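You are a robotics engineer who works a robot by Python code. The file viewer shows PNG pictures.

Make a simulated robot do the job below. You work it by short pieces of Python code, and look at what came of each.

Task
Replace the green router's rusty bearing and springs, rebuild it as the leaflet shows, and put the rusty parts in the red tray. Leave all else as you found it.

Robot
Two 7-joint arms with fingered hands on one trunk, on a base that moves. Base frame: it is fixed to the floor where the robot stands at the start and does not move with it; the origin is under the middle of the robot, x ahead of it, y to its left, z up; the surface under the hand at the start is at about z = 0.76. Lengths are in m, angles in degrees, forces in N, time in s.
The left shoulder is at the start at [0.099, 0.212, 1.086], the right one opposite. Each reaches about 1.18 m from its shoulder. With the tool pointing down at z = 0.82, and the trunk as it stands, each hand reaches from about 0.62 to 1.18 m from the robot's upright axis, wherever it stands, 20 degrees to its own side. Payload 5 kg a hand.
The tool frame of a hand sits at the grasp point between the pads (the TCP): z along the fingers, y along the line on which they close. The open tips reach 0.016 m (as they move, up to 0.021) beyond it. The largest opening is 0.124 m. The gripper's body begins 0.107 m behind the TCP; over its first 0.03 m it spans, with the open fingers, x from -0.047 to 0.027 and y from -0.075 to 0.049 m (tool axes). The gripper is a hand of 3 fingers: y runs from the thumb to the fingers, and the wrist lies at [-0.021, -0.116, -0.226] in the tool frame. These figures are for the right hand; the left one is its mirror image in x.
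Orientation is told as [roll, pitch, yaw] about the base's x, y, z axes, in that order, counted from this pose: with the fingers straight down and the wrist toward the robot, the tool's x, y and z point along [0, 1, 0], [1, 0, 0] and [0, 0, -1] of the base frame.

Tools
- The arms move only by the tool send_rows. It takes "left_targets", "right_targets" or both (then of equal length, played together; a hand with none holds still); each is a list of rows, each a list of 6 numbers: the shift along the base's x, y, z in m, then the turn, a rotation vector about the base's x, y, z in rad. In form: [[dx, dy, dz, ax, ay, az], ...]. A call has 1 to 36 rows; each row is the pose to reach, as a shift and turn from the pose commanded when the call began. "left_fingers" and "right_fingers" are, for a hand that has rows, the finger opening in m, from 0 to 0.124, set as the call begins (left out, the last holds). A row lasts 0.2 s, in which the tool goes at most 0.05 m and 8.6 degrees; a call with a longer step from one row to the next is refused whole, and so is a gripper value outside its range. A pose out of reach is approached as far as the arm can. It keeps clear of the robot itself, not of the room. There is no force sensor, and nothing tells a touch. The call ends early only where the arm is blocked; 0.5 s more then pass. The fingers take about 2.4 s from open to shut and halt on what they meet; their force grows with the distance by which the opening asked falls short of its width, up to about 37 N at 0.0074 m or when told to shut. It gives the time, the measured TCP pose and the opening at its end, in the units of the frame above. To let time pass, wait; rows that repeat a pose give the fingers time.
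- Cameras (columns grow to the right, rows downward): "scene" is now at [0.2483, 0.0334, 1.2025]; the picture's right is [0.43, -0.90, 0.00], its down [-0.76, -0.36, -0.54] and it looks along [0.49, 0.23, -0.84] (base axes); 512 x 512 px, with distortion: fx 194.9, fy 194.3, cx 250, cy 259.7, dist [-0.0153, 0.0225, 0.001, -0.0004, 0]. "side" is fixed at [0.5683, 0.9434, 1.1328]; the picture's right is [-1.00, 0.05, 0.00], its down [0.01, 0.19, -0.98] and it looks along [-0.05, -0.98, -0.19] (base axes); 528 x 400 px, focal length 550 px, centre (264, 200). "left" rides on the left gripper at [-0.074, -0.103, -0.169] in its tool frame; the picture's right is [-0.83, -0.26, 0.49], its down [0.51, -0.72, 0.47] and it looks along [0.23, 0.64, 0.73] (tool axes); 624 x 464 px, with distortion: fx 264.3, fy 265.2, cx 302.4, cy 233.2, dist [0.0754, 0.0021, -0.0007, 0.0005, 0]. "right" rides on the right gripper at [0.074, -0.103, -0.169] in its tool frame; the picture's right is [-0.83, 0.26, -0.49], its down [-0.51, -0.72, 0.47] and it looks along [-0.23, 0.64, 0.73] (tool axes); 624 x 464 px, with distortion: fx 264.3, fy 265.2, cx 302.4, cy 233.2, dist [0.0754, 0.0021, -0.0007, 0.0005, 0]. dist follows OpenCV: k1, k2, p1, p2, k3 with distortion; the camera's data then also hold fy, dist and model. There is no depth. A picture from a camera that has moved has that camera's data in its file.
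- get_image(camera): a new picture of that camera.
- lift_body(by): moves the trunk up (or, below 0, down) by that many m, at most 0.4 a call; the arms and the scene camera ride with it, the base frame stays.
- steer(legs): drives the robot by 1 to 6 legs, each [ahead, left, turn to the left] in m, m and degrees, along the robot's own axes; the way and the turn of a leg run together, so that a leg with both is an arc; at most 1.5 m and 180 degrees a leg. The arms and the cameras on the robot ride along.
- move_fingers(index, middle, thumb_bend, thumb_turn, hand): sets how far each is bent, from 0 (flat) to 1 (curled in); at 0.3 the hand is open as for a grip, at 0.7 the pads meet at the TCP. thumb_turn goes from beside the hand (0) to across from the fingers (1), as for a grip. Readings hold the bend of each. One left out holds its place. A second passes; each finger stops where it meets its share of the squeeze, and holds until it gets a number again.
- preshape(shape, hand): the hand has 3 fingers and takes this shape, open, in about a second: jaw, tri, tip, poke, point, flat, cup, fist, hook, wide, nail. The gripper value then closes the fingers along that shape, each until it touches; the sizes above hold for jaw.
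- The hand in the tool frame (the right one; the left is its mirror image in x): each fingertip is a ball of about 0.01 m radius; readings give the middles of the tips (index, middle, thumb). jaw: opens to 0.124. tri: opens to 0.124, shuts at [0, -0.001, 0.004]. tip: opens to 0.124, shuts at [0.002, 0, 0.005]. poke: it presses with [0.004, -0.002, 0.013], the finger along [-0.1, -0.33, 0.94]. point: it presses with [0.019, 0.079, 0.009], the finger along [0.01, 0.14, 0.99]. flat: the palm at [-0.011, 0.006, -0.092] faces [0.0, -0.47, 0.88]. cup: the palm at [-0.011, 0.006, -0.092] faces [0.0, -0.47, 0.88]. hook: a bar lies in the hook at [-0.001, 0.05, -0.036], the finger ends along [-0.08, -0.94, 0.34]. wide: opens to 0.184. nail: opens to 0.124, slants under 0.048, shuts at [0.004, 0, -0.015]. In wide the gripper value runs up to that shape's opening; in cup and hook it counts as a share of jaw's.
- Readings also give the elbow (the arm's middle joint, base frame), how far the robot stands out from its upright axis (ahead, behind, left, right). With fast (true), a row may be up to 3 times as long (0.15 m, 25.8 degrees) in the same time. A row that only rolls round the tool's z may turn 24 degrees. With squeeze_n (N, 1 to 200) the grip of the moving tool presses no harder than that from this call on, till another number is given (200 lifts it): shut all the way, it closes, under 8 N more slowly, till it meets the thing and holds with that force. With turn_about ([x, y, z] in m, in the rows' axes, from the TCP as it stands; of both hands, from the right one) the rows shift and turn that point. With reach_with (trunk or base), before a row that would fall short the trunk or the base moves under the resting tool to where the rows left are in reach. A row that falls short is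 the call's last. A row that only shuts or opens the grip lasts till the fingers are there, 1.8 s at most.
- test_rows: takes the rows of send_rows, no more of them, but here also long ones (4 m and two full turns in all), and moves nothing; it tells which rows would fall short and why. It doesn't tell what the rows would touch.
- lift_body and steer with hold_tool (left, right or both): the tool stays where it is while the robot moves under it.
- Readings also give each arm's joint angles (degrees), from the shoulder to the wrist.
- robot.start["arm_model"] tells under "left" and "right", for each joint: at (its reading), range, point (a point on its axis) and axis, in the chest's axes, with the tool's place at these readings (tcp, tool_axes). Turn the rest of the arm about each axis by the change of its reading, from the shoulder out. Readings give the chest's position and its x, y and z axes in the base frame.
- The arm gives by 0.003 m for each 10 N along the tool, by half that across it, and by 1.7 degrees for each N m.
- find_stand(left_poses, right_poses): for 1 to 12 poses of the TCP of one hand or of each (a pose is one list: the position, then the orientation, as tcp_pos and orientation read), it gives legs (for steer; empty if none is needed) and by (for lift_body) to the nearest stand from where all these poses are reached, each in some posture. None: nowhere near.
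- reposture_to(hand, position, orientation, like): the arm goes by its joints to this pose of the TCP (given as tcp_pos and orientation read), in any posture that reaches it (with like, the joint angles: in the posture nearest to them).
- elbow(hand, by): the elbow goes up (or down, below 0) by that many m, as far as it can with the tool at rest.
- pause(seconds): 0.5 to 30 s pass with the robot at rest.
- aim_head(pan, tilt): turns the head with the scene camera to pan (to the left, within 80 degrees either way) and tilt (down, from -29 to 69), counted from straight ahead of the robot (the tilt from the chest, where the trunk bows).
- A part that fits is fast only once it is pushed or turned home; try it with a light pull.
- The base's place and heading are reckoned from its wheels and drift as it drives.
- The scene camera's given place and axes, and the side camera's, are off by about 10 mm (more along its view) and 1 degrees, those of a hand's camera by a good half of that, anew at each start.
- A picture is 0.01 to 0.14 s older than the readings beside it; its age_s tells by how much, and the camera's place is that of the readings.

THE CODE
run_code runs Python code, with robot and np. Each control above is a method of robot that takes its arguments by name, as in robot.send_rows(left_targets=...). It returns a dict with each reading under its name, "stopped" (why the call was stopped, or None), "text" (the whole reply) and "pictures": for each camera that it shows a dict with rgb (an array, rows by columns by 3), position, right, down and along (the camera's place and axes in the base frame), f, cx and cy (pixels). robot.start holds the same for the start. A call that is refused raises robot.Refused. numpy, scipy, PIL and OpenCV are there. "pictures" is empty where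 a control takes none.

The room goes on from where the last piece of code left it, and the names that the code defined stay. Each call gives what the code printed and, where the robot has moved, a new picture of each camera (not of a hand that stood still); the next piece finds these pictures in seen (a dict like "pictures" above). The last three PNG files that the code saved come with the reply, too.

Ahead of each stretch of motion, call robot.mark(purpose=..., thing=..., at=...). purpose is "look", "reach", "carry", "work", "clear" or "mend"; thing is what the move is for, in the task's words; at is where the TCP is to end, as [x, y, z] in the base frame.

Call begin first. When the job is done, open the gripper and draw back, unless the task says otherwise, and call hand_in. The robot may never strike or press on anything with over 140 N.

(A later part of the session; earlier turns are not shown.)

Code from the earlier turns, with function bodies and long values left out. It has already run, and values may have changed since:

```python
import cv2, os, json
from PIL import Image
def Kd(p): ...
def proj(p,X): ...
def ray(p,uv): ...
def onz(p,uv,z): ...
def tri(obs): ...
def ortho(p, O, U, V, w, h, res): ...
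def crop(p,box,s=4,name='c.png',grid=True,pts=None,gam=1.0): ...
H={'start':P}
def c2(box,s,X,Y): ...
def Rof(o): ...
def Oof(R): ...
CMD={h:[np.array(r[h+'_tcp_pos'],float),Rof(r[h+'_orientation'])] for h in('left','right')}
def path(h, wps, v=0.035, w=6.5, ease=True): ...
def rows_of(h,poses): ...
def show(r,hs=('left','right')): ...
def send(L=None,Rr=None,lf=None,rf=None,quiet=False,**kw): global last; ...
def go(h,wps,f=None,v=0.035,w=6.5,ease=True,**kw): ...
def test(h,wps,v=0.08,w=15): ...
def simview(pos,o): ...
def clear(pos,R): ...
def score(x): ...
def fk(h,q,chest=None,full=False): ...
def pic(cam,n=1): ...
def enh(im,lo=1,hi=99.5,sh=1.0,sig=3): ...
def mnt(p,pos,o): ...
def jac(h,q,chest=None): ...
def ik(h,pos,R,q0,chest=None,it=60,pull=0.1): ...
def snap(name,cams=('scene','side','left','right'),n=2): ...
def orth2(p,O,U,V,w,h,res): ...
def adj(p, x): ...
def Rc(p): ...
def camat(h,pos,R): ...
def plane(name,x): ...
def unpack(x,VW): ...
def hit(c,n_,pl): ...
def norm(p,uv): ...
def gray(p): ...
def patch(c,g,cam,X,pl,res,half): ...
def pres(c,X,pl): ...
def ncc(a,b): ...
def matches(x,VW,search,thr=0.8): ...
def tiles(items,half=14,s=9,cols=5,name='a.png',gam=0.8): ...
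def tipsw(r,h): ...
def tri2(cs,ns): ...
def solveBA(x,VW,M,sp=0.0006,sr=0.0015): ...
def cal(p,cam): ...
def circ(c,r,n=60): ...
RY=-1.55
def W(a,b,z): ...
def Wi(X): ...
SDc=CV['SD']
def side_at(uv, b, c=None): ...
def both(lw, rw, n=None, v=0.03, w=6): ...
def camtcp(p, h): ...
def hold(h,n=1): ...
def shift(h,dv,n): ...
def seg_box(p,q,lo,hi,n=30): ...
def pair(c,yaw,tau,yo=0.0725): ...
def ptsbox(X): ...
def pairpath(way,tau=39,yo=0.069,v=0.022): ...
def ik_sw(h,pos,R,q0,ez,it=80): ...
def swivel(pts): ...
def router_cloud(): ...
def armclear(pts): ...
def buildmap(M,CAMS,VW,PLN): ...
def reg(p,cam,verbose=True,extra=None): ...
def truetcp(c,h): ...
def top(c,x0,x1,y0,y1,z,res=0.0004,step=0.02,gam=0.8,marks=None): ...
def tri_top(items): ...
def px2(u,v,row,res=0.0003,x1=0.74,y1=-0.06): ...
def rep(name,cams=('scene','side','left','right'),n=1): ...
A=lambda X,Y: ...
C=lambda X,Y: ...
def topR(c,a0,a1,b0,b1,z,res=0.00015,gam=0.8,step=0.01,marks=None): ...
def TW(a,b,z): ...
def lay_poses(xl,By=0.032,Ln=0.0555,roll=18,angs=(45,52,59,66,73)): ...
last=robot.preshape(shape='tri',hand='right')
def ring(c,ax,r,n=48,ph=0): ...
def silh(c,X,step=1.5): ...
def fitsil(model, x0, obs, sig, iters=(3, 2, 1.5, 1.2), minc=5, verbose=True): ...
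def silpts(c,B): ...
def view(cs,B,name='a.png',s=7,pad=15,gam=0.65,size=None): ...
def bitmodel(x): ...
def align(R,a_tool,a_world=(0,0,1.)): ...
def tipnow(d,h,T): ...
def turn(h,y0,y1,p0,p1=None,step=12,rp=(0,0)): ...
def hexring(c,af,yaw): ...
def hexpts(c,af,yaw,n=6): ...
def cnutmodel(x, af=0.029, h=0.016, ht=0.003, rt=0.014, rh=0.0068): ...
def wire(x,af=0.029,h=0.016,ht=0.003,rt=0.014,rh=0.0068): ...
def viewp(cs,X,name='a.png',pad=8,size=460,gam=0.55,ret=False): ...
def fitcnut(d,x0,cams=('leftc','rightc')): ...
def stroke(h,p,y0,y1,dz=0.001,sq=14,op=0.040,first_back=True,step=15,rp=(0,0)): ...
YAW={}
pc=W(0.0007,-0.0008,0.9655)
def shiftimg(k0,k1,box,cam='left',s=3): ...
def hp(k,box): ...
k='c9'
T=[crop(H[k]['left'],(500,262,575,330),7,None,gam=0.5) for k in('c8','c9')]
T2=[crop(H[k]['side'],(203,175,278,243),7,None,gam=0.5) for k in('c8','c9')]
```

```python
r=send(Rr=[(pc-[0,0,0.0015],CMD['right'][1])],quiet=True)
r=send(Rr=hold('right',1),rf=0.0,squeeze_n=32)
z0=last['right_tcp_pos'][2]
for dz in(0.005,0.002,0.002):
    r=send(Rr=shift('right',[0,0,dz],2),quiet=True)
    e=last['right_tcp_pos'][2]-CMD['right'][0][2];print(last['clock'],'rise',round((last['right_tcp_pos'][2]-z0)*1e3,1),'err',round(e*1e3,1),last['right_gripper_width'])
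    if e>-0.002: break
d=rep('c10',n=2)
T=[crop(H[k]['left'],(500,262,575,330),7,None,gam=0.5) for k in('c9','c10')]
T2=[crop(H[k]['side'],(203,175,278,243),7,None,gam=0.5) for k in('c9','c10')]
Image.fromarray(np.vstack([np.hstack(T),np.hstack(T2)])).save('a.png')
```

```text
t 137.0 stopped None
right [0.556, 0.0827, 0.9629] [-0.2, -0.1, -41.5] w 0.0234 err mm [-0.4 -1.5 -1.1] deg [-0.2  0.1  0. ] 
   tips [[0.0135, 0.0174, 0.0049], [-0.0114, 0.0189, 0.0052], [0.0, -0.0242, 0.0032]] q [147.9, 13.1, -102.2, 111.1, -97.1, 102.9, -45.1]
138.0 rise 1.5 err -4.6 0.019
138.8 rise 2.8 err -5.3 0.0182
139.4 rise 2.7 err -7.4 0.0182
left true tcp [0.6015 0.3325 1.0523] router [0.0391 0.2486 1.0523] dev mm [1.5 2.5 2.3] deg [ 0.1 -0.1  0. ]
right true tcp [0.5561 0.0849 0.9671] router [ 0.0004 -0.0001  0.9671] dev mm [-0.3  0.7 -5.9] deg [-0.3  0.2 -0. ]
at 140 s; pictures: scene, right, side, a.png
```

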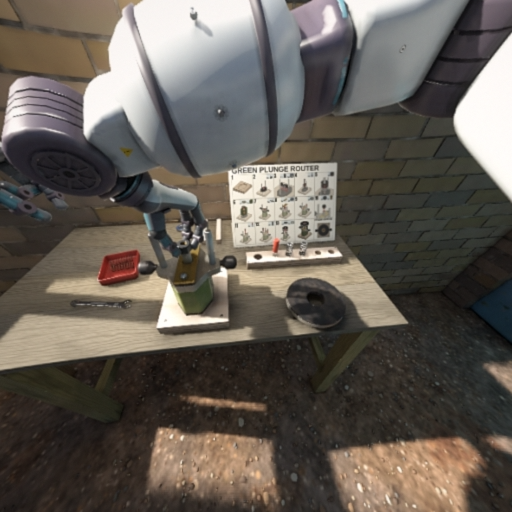

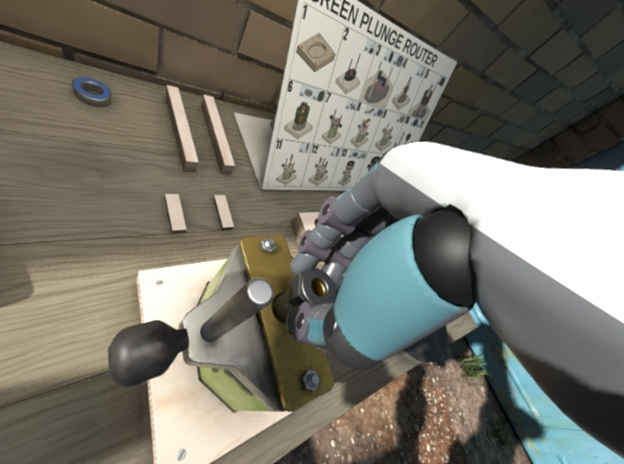

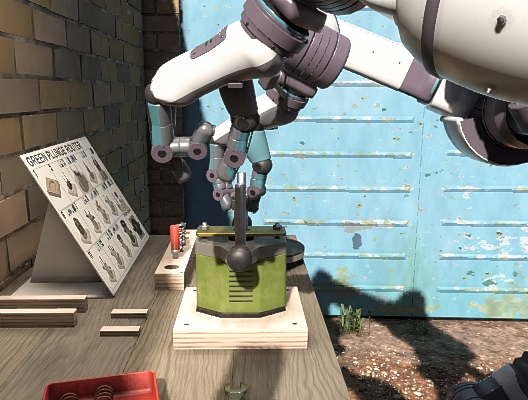

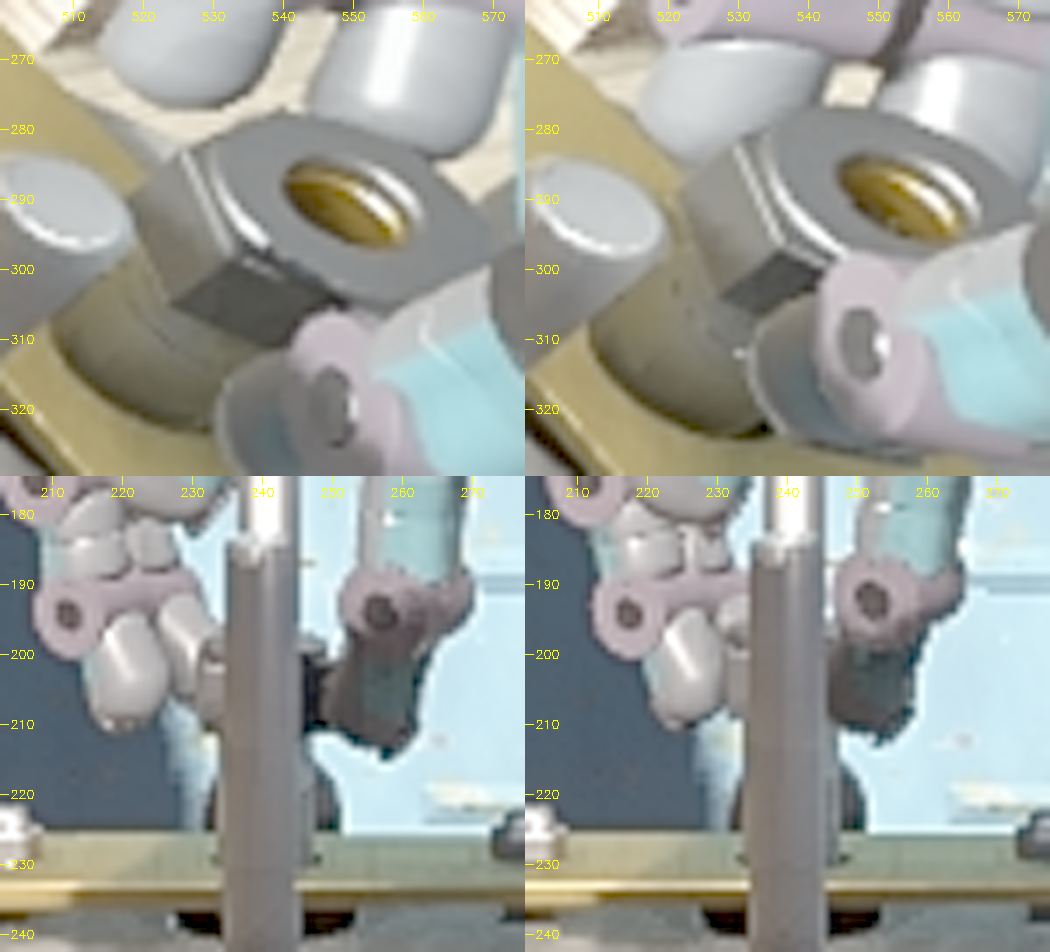

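```python
d=rep('c10',n=6)
Z=np.vstack([circ(W(0,0,0.937),0.010,40),circ(W(0,0,0.921),0.013,40),circ(W(0,0,0.971),0.0068,24)])
a=[viewp([H[k]['leftc'],H[k]['rightc'],H[k]['sidec']],Z,ret=True,pad=10,gam=0.45) for k in('c9','c10')]
Image.fromarray(np.vstack(a)).save('a.png')
T=[crop(H[k]['left'],(500,268,575,330),9,None,gam=0.45) for k in('c9','c10')]+[crop(H[k]['right'],(262,262,337,324),9,None,gam=0.45) for k in('c9','c10')]
Image.fromarray(np.vstack([np.hstack(T[:2]),np.hstack(T[2:])])).save('b.png')
```

```text
left true tcp [0.6015 0.3325 1.0523] router [0.0391 0.2486 1.0523] dev mm [1.5 2.5 2.3] deg [ 0.1 -0.1  0. ]
right true tcp [0.5561 0.0849 0.9671] router [ 0.0004 -0.0001  0.9671] dev mm [-0.3  0.7 -5.9] deg [-0.3  0.3 -0. ]
at 140 s; pictures: a.png, b.png
```

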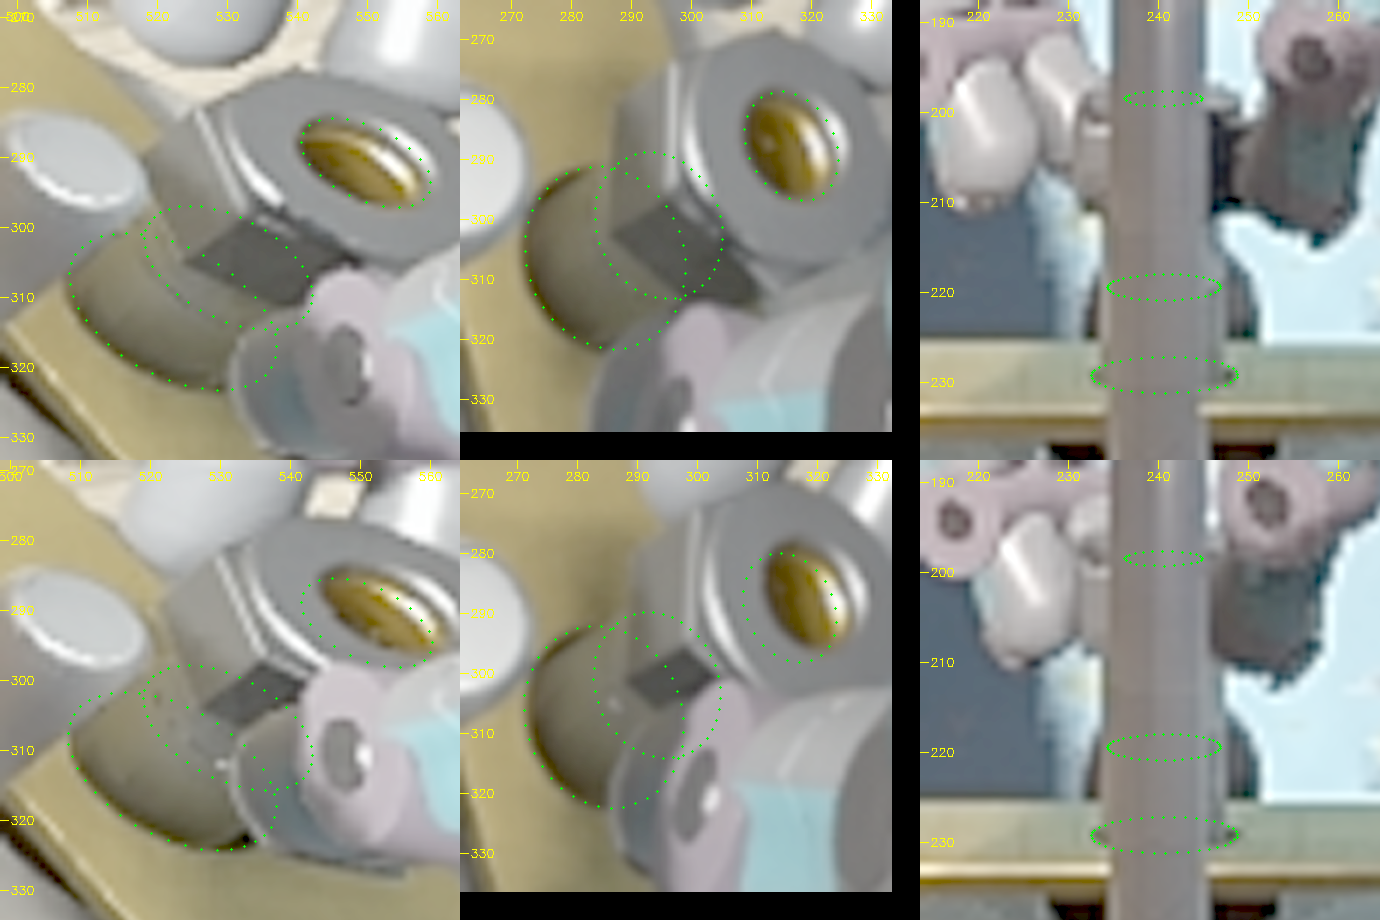

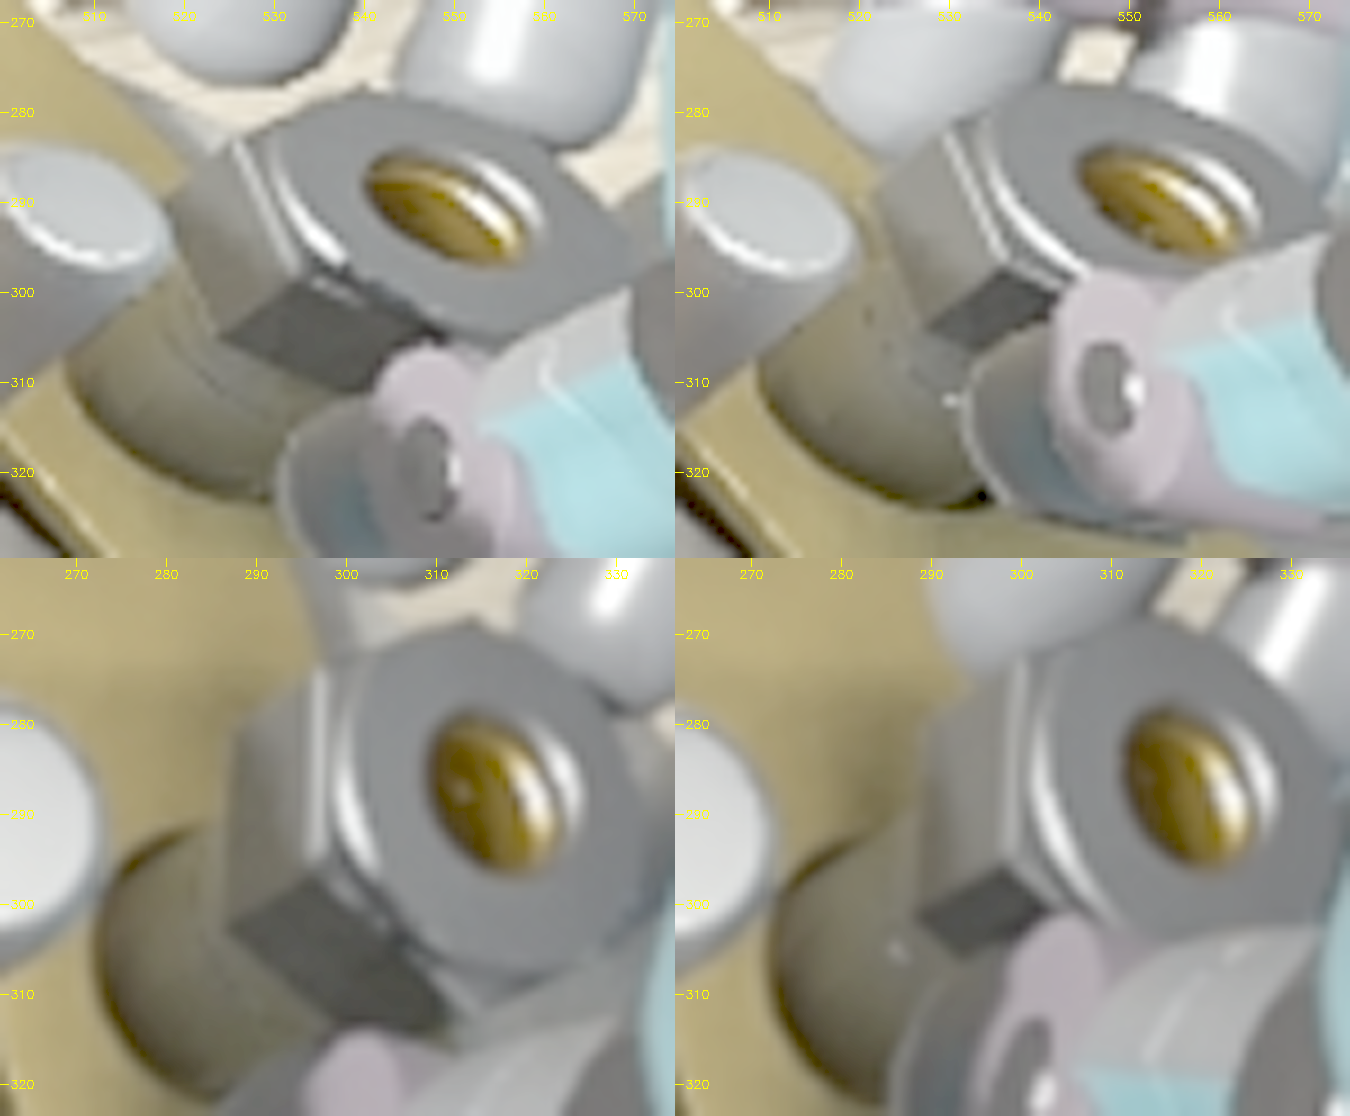

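```python
r=send(Rr=shift('right',[0,0,-0.0085],4),quiet=True)
r=send(Rr=hold('right',1),rf=0.040,quiet=True)
OH=[-73,0,RY];RH=Rof(OH)
PH=W(0,0,0.9335)-0.0045*RH[:,2]
wps=[(W(0.0,0.24,1.02),[-55,0,RY]),(PH-0.13*RH[:,2]+[0,0,0.01],OH),(PH-0.08*RH[:,2],OH),(PH,OH)]
print(test('left',wps))
q=last['left_joint angles']
for p_,R_ in path('left',wps,0.04,8,False):
    q,e,m,pts=ik('left',p_,R_,q,pull=0.02,it=30)
print(q.round(),e,m,pts[3:],armclear(pts))
```

```text
every row is in reach
left fingertips at the last pose, as now bent (base frame): [[0.58, 0.083, 0.935], [0.553, 0.148, 0.939], [0.531, 0.088, 0.934]]
[ 140.   70. -125.  128.  122.    8.   40.] 2.9809200430608956e-16 15.787347810155978 [[0.2008 0.6497 1.1342]
 [0.2991 0.556  1.0812]
 [0.4461 0.3143 0.9803]
 [0.478  0.2714 0.9675]] (np.float64(0.10713325723278252), np.float64(0.3702961939113767))
at 142 s; pictures: scene, right, side
```

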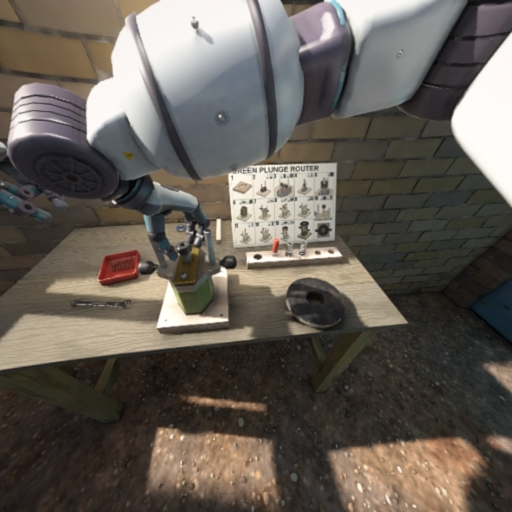

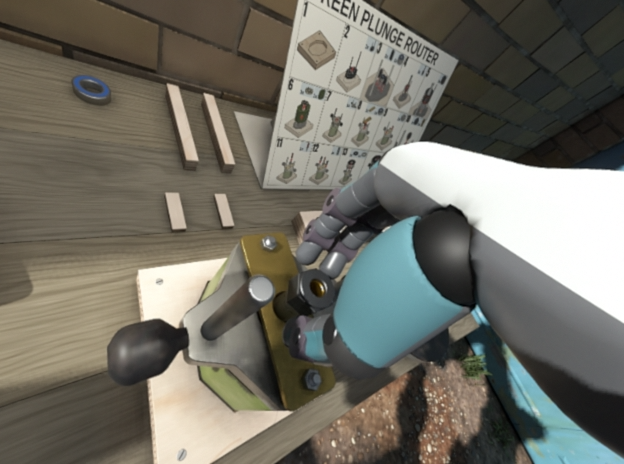

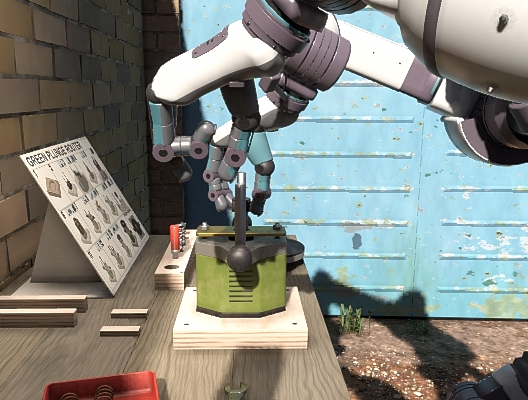

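```python
robot.mark(purpose='reach',thing='spindle, to hold it still',at=list(PH))
pc=W(0.0005,-0.0005,0.969)
a=path('left',[(W(0.005,0.21,1.01),[-55,0,RY]),(PH-0.10*RH[:,2]+[0,0,0.003],OH)],v=0.03)
r=send(a,[(pc,CMD['right'][1])],lf=0.044)
print(last['left_bend'])
last=robot.move_fingers(middle=0.1,hand='left');show(last,('left',));print(last['left_bend'],last['left_shape'])
d=rep('h0')
```

```text
t 144.8 stopped None
left [0.559, 0.1853, 0.9663] [-73.2, -0.1, -1.4] w 0.0423 err mm [ 0.6  0.4 -0.8] deg [-0.2 -0.1  0.1] 
   tips [[-0.0012, 0.0319, 0.0043], [0.0123, -0.0043, -0.0561], [-0.0007, -0.0318, 0.0033]] q [102.5, 82.3, -78.8, 124.5, 141.3, -11.9, 17.5]
right [0.5556, 0.0845, 0.9671] [-0.2, -0.1, -41.5] w 0.0405 err mm [-0.6  0.  -1.9] deg [-0.2  0.1  0. ] 
   tips [[0.0119, 0.0293, 0.0046], [-0.0116, 0.0298, 0.0057], [0.0013, -0.0321, 0.0031]] q [148.1, 13.2, -101.8, 111.2, -96.8, 103.3, -45.3]
[0.55, 0.93, 0.56, 1.0]
t 145.7 stopped None
left [0.5588, 0.1853, 0.9661] [-73.2, -0.1, -1.4] w 0.0501 err mm [ 0.4  0.4 -1. ] deg [-0.2 -0.1  0.1] 
   tips [[-0.0012, 0.0319, 0.0043], [0.0138, -0.0046, -0.0532], [-0.0003, -0.0331, 0.0026]] q [102.5, 82.3, -78.8, 124.5, 141.3, -11.9, 17.5]
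[0.54, 0.91, 0.56, 1.0] fingers
left true tcp [0.5592 0.1854 0.9674] router [0.0008 0.1004 0.9674] dev mm [0.8 0.5 0.4] deg [-0.1 -0.   0.1]
right true tcp [0.5553 0.0841 0.9676] router [-0.0004 -0.0009  0.9676] dev mm [-0.9 -0.4 -1.4] deg [-0.2  0.1 -0. ]
at 146 s; pictures: scene, right, left, side
```

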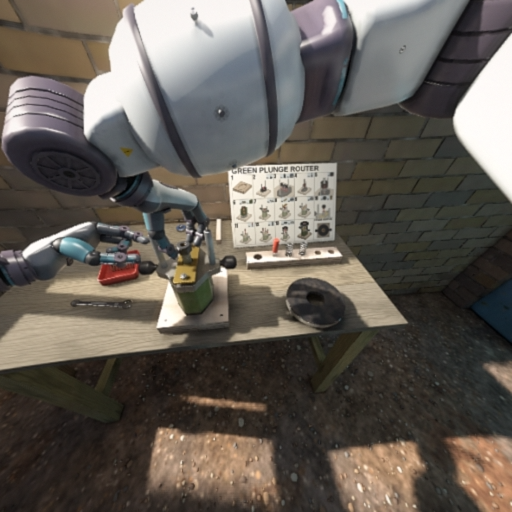

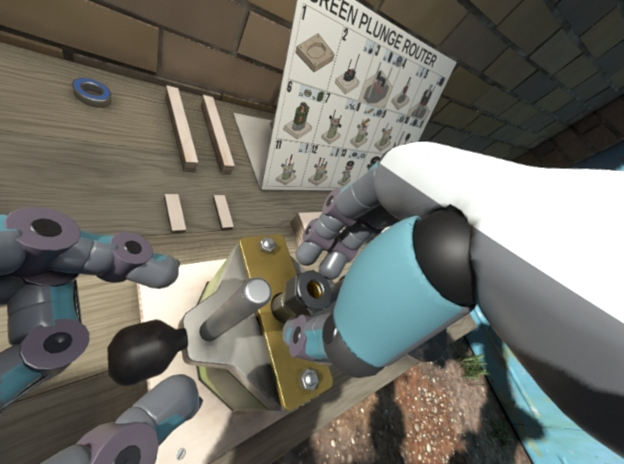

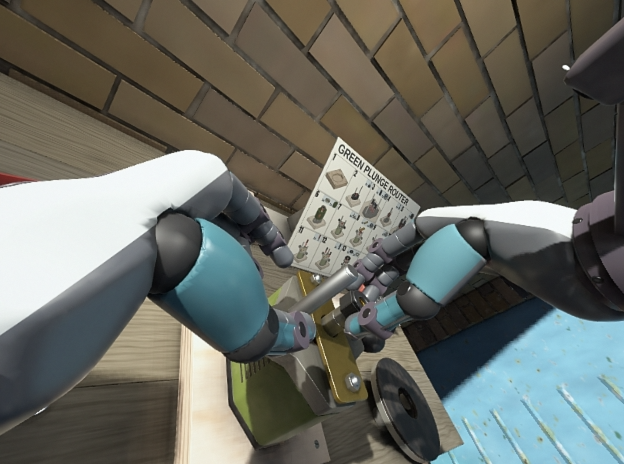

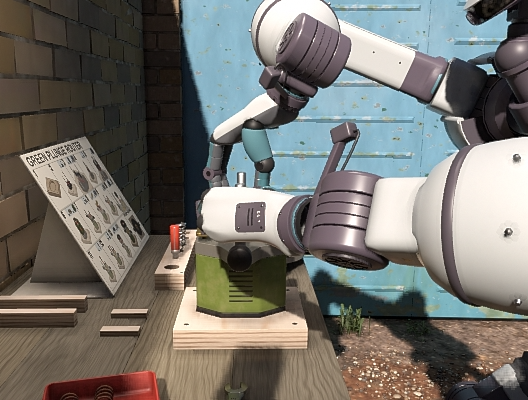

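```python
print(last['text'][:60],last['stopped'])
g=robot.get_image(camera='left');print(g.get('left_bend'),g.get('left_fingertips'))
if g['left_bend'][1]>0.5:
    last=robot.preshape(shape='jaw',hand='left');print(last['left_bend'],last['left_fingertips'])
    last=robot.move_fingers(index=0.54,middle=0.1,thumb_bend=0.56,thumb_turn=0.93,hand='left');show(last,('left',));print(last['left_bend'],last['left_shape'])
d=rep('h1')
```

```text
clock: 145.7
left_tcp_pos: [0.5588, 0.1853, 0.9661]
left_ori None
None None
Traceback (most recent call last):
  File "code67", line 4, in <module>
    if g['left_bend'][1]>0.5:
       ~^^^^^^^^^^^^^
KeyError: 'left_bend'
at 146 s; pictures: none, as the robot has not moved
```

```python
last=robot.preshape(shape='jaw',hand='left');print(last['left_bend'],last['left_fingertips'])
last=robot.move_fingers(index=0.54,middle=0.1,thumb_bend=0.56,thumb_turn=0.93,hand='left');show(last,('left',));print(last['left_bend'],last['left_shape'])
d=rep('h1')
```

```text
[0.31, 0.35, 0.33, 0.98] [[-0.0073, 0.0688, 0.0052], [0.0151, 0.064, 0.0054], [0.0004, -0.072, 0.0018]]
t 148.0 stopped None
left [0.5588, 0.1853, 0.9661] [-73.2, -0.1, -1.4] w 0.1031 err mm [ 0.4  0.4 -1. ] deg [-0.2 -0.1  0.1] 
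   tips [[-0.0092, 0.0634, 0.0062], [0.0157, 0.0816, 0.0021], [-0.0078, -0.0553, 0.0059]] q [102.5, 82.3, -78.8, 124.5, 141.3, -11.9, 17.6]
[0.34, 0.26, 0.35, 0.96] fingers
left true tcp [0.5591 0.1854 0.9675] router [0.0007 0.1004 0.9675] dev mm [0.7 0.5 0.4] deg [-0.1 -0.   0.1]
right true tcp [0.5553 0.0842 0.9676] router [-0.0004 -0.0008  0.9676] dev mm [-0.9 -0.3 -1.4] deg [-0.2  0.1 -0. ]
at 148 s; pictures: scene, left, side
```

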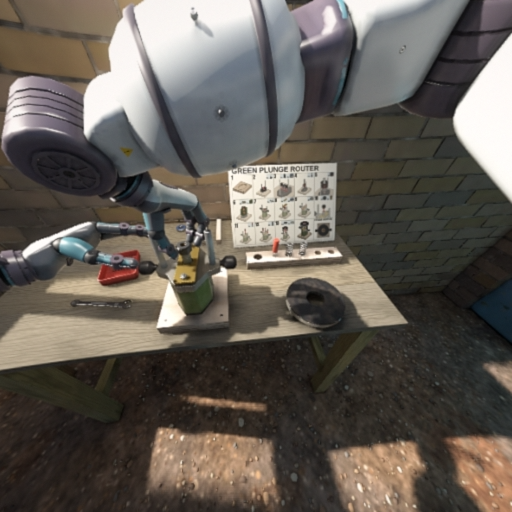

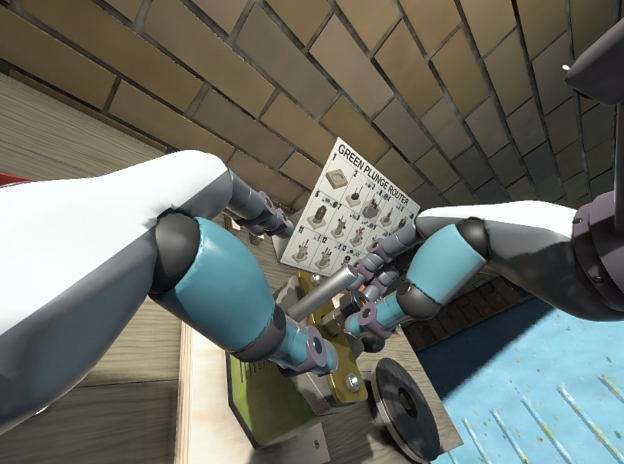

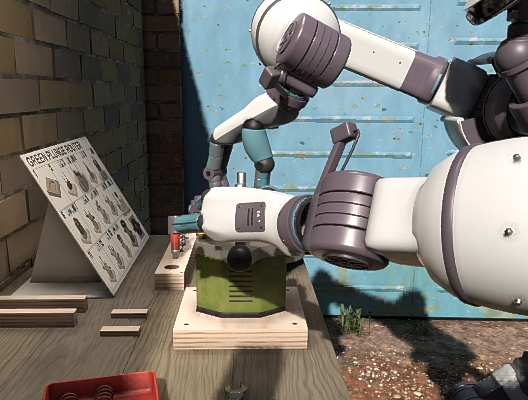

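```python
last=robot.pause(seconds=1.0);print(last['clock'],last['left_bend'],last['left_fingertips'])
```

```text
149.0 [0.34, 0.21, 0.42, 0.95] [[-0.0092, 0.0634, 0.0062], [0.016, 0.0918, -0.0011], [-0.0102, -0.0453, 0.0061]]
at 149 s; pictures: scene, left, side
```

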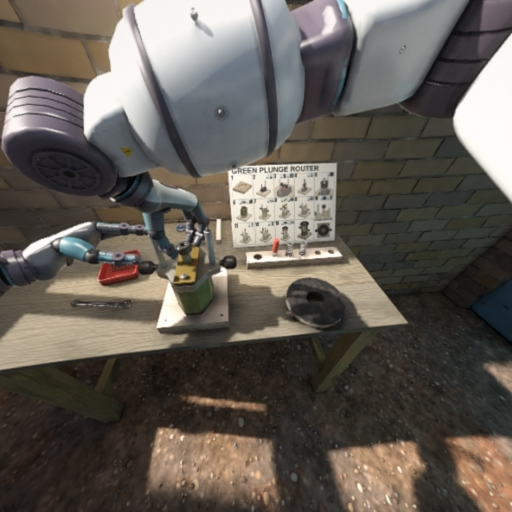

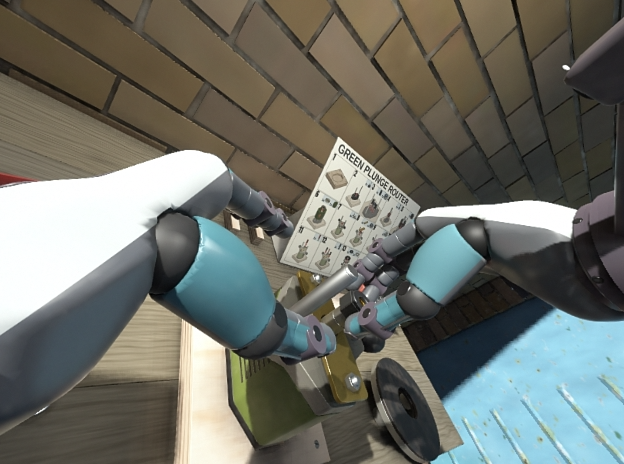

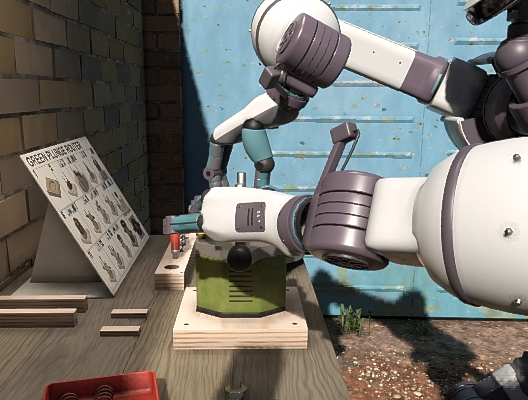

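```python
r=send(shift('left',0.012*RH[:,2],1),squeeze_n=37)
last=robot.move_fingers(index=0.54,middle=0.1,thumb_bend=0.56,thumb_turn=0.94,hand='left');print(last['clock'],last['left_bend'],last['left_fingertips'])
```

```text
t 150.0 stopped None
left [0.5562, 0.1742, 0.9627] [-73.2, -0.1, -1.4] w 0.0654 err mm [-1.9  0.8 -0.8] deg [-0.2 -0.1  0.1] 
   tips [[-0.0086, 0.0466, 0.0079], [0.016, 0.1126, -0.0088], [-0.0121, -0.0343, 0.0041]] q [109.5, 81.7, -86.3, 125.4, 140.2, -9.9, 19.1]
150.9 [0.54, 0.1, 0.52, 0.96] [[-0.0094, 0.034, 0.0043], [0.0164, 0.1142, -0.01], [-0.0104, -0.0347, 0.0036]]
at 151 s; pictures: scene, left, side
```

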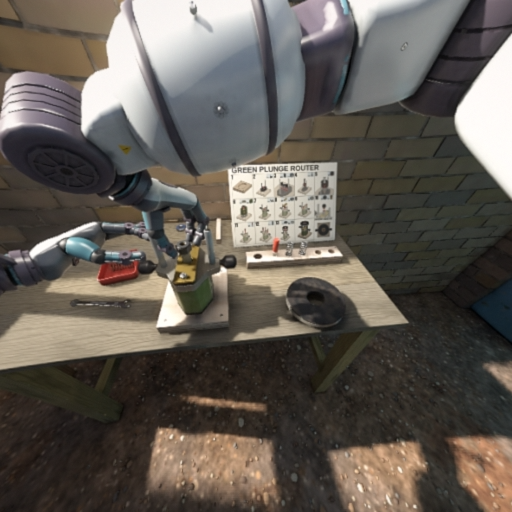

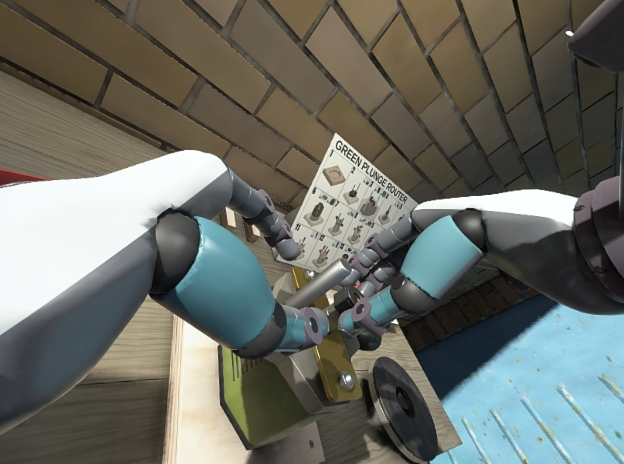

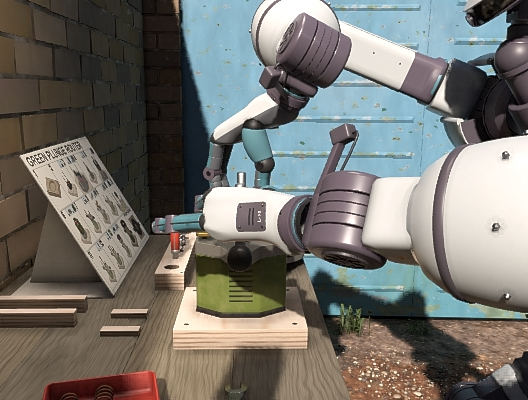

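```python
d=rep('h2')
p,R=d['leftt']
X=np.array([[x_,y_,z_] for x_ in(0.027,0.037,0.047) for y_ in(-0.02,0,0.02) for z_ in(-0.11,-0.13)])
crop(d['side'],(180,170,320,290),8,'a.png',pts=np.vstack([proj(SDc,p+X@R.T)]),gam=0.6)
print(proj(SDc,p+X@R.T)[:,1].round(1))
k=tri([(SDc,(239.9,258.3)),(H['t3']['rightc'],(158.5,298)),(H['s2']['leftc'],(271,364.5))]);print(k,Wi(k[0]))
print(side_at((240,245.3),0.112),side_at((227.6,258),0.112))
```

```text
left true tcp [0.5574 0.174  0.9655] router [-0.0007  0.089   0.9655] dev mm [-0.7  0.6  1.9] deg [-0.  -0.   0.1]
right true tcp [0.5551 0.0843 0.9675] router [-0.0005 -0.0007  0.9675] dev mm [-1.  -0.2 -1.5] deg [-0.2  0.1 -0. ]
[229.6 228.8 229.6 228.8 229.7 228.9 237.8 237.2 237.8 237.3 237.9 237.4 246.  245.7 246.1 245.8 246.2 245.9]
(array([0.5586, 0.187 , 0.9043]), [array([-0.,  0.]), array([0.9, 0.5]), array([-0.9,  0.2])]) [0.0001 0.1021 0.9043]
[-0.0002  0.112   0.9262] [0.0172 0.112  0.9079]
at 151 s; pictures: a.png
```

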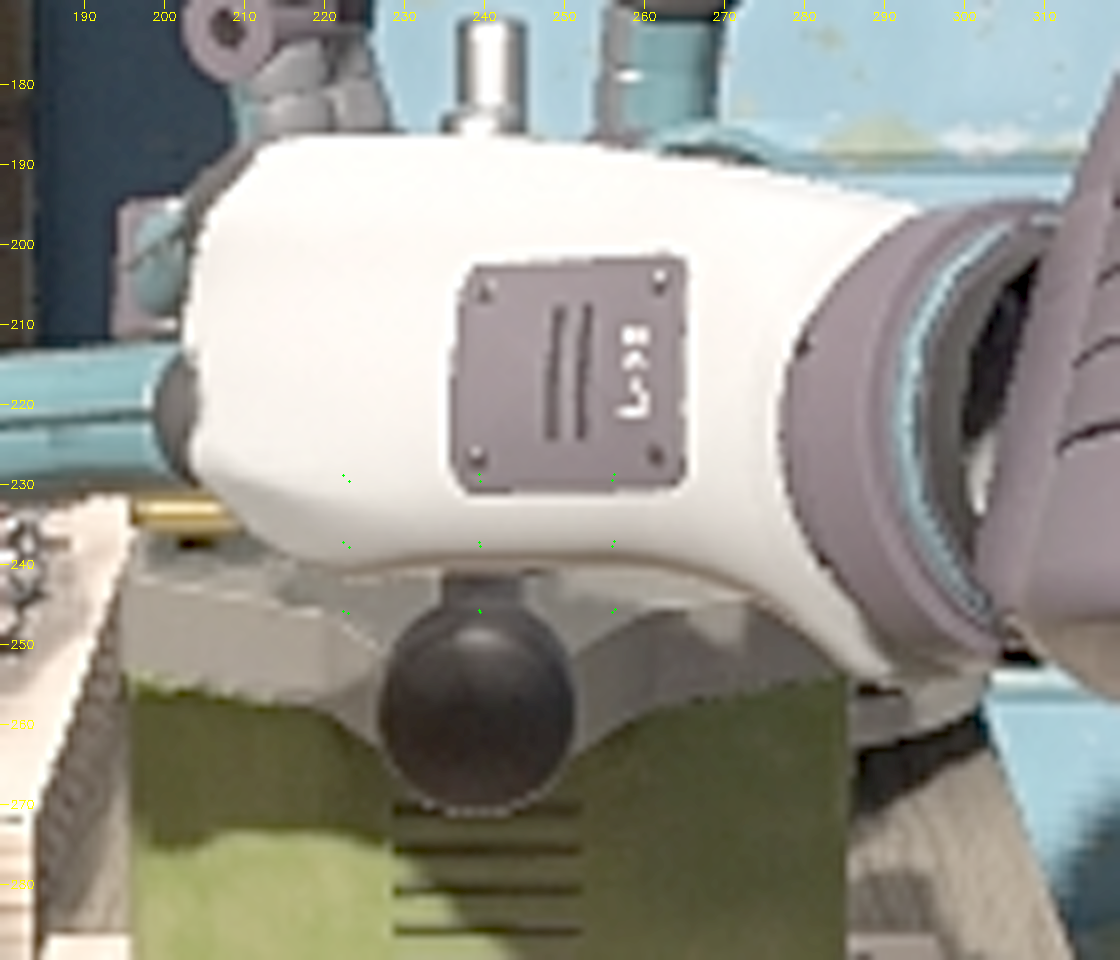

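```python
OH=[-67.5,0,RY-3];RH=Rof(OH)
PH=W(0,0,0.9328)-RH@np.array([-0.0095,0,0.004])
r=go('left',[(PH-0.05*RH[:,2]+[0,0,0.002],OH),(PH+[0,0,-0.0005],OH)],v=0.016,w=3)
d=rep('h3')
p,R=d['leftt'];print(Wi(p+np.array(last['left_fingertips'])@R.T))
crop(d['left'],(230,220,400,380),6,'a.png',gam=0.55);crop(d['right'],(180,220,370,400),5,'b.png',gam=0.55);
```

```text
t 153.1 stopped None
left [0.5569, 0.0925, 0.9242] [-67.7, 0.1, -4.4] w 0.0543 err mm [ 0.6  0.2 -0.9] deg [-0.2  0.1  0.2] 
   tips [[-0.0094, 0.034, 0.0043], [0.0164, 0.1142, -0.01], [-0.0104, -0.0347, 0.0036]] q [122.6, 72.2, -102.4, 127.0, 75.2, -6.3, 81.3]
left true tcp [0.5581 0.0918 0.9259] router [0.0022 0.0068 0.9259] dev mm [ 1.8 -0.6  0.8] deg [-0.1  0.2  0. ]
right true tcp [0.5549 0.0848 0.968 ] router [-0.0007 -0.0002  0.968 ] dev mm [-1.2  0.3 -1. ] deg [-0.2  0.1 -0. ]
[[ 0.0358 -0.0025  0.9328]
 [ 0.117   0.0164  0.9141]
 [-0.0328  0.0013  0.9343]]
at 153 s; pictures: scene, left, side, a.png, b.png
```

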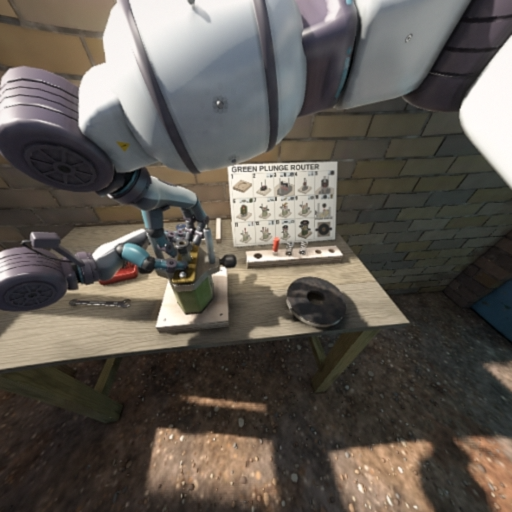

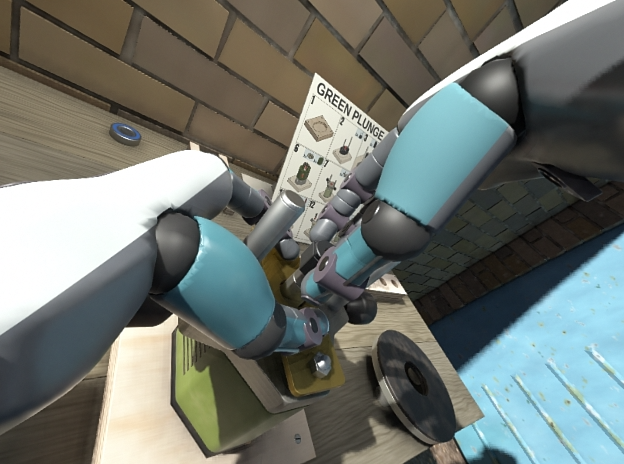

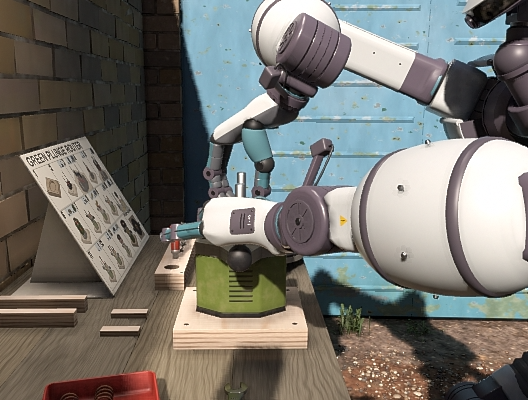

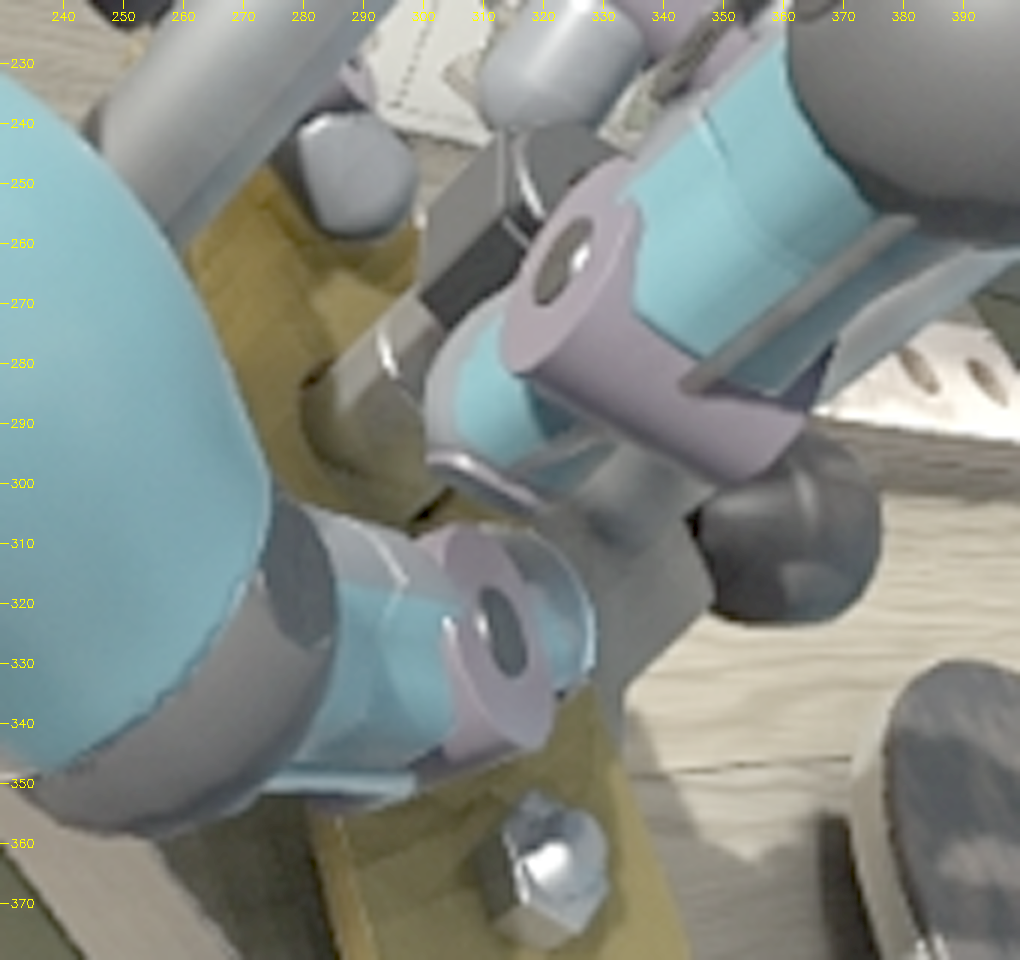

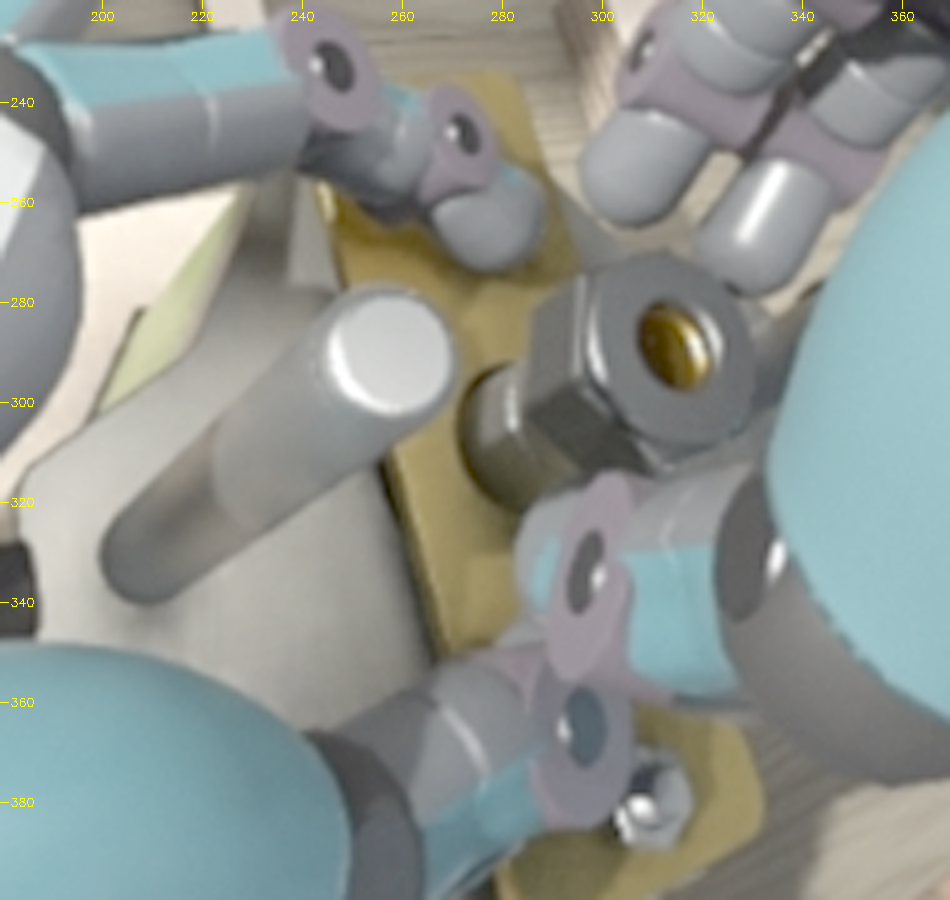

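```python
r=send(shift('left',[-0.0012,0.0005,-0.0003],1),quiet=True,squeeze_n=200)
last=robot.move_fingers(index=0.76,thumb_bend=0.76,hand='left');print(last['clock'],last['left_bend'],last['left_fingertips'])
robot.mark(purpose='work',thing='collet nut',at=list(pc))
r=send(Rr=hold('right',1),rf=0.0,squeeze_n=30);print(last['left_bend'],last['left_fingertips'])
d=rep('h4',('left','right'))
r=send(Rr=turn('right',RY-40,RY+50,pc,pc+[0,0,0.001],step=10));YAW['right']=RY+50;show(last,('left',))
d=rep('h5',('left','right'),n=2)
T=[crop(H[k]['left'],(260,220,370,330),6,None,gam=0.55) for k in('h4','h5')]+[crop(H[k]['right'],(250,240,360,350),6,None,gam=0.55) for k in('h4','h5')]
Image.fromarray(np.vstack([np.hstack(T[:2]),np.hstack(T[2:])])).save('a.png')
```

```text
154.9 [0.65, 0.1, 0.71, 0.97] [[-0.0086, 0.0213, 0.0031], [0.0164, 0.1142, -0.01], [-0.0107, -0.0151, 0.0053]]
t 156.3 stopped None
right [0.5552, 0.0845, 0.967] [-0.3, -0.1, -41.4] w 0.0232 err mm [-1.  0. -2.] deg [-0.3  0.1  0.1] 
   tips [[0.0124, 0.0228, 0.004], [-0.0119, 0.022, 0.0054], [0.0013, -0.0211, 0.0028]] q [149.1, 13.1, -101.9, 111.2, -96.3, 103.1, -45.4]
[0.65, 0.1, 0.71, 0.97] [[-0.0086, 0.0213, 0.0031], [0.0164, 0.1142, -0.01], [-0.0107, -0.0151, 0.0053]]
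left true tcp [0.5551 0.0925 0.9265] router [-0.0008  0.0075  0.9265] dev mm [-0.  -0.3  1.8] deg [-0.  -0.1 -0.1]
right true tcp [0.5552 0.0854 0.968 ] router [-0.0005  0.0004  0.968 ] dev mm [-1.   0.9 -1. ] deg [-0.3  0.2  0. ]
t 158.6 stopped None
right [0.5548, 0.0844, 0.9681] [-0.2, -0.2, 48.4] w 0.0223 err mm [-1.4 -0.1 -1.9] deg [ 0.  -0.3 -0.1] 
   tips [[0.012, 0.0199, 0.004], [-0.0135, 0.0211, 0.0051], [-0.0012, -0.02, 0.003]] q [141.8, 33.8, -97.8, 118.7, -101.9, 55.6, -136.5]
t 158.6 stopped None
left [0.5572, 0.0944, 0.9238] [-67.7, -0.1, -4.4] w 0.0203 err mm [ 2.1  1.6 -1. ] deg [-0.2 -0.1  0.1] 
   tips [[-0.0086, 0.0189, 0.0018], [0.0164, 0.1142, -0.01], [-0.0121, -0.0169, 0.0052]] q [121.2, 72.3, -102.4, 126.6, 74.0, -5.6, 81.6]
left true tcp [0.5573 0.0947 0.9253] router [0.0014 0.0098 0.9253] dev mm [2.2 1.9 0.6] deg [-0.1 -0.1  0.1]
right true tcp [0.5555 0.085  0.968 ] router [-0.0002 -0.0001  0.968 ] dev mm [-0.7  0.5 -2. ] deg [-0.  -0.3 -0.1]
at 159 s; pictures: scene, right, left, side, a.png
```

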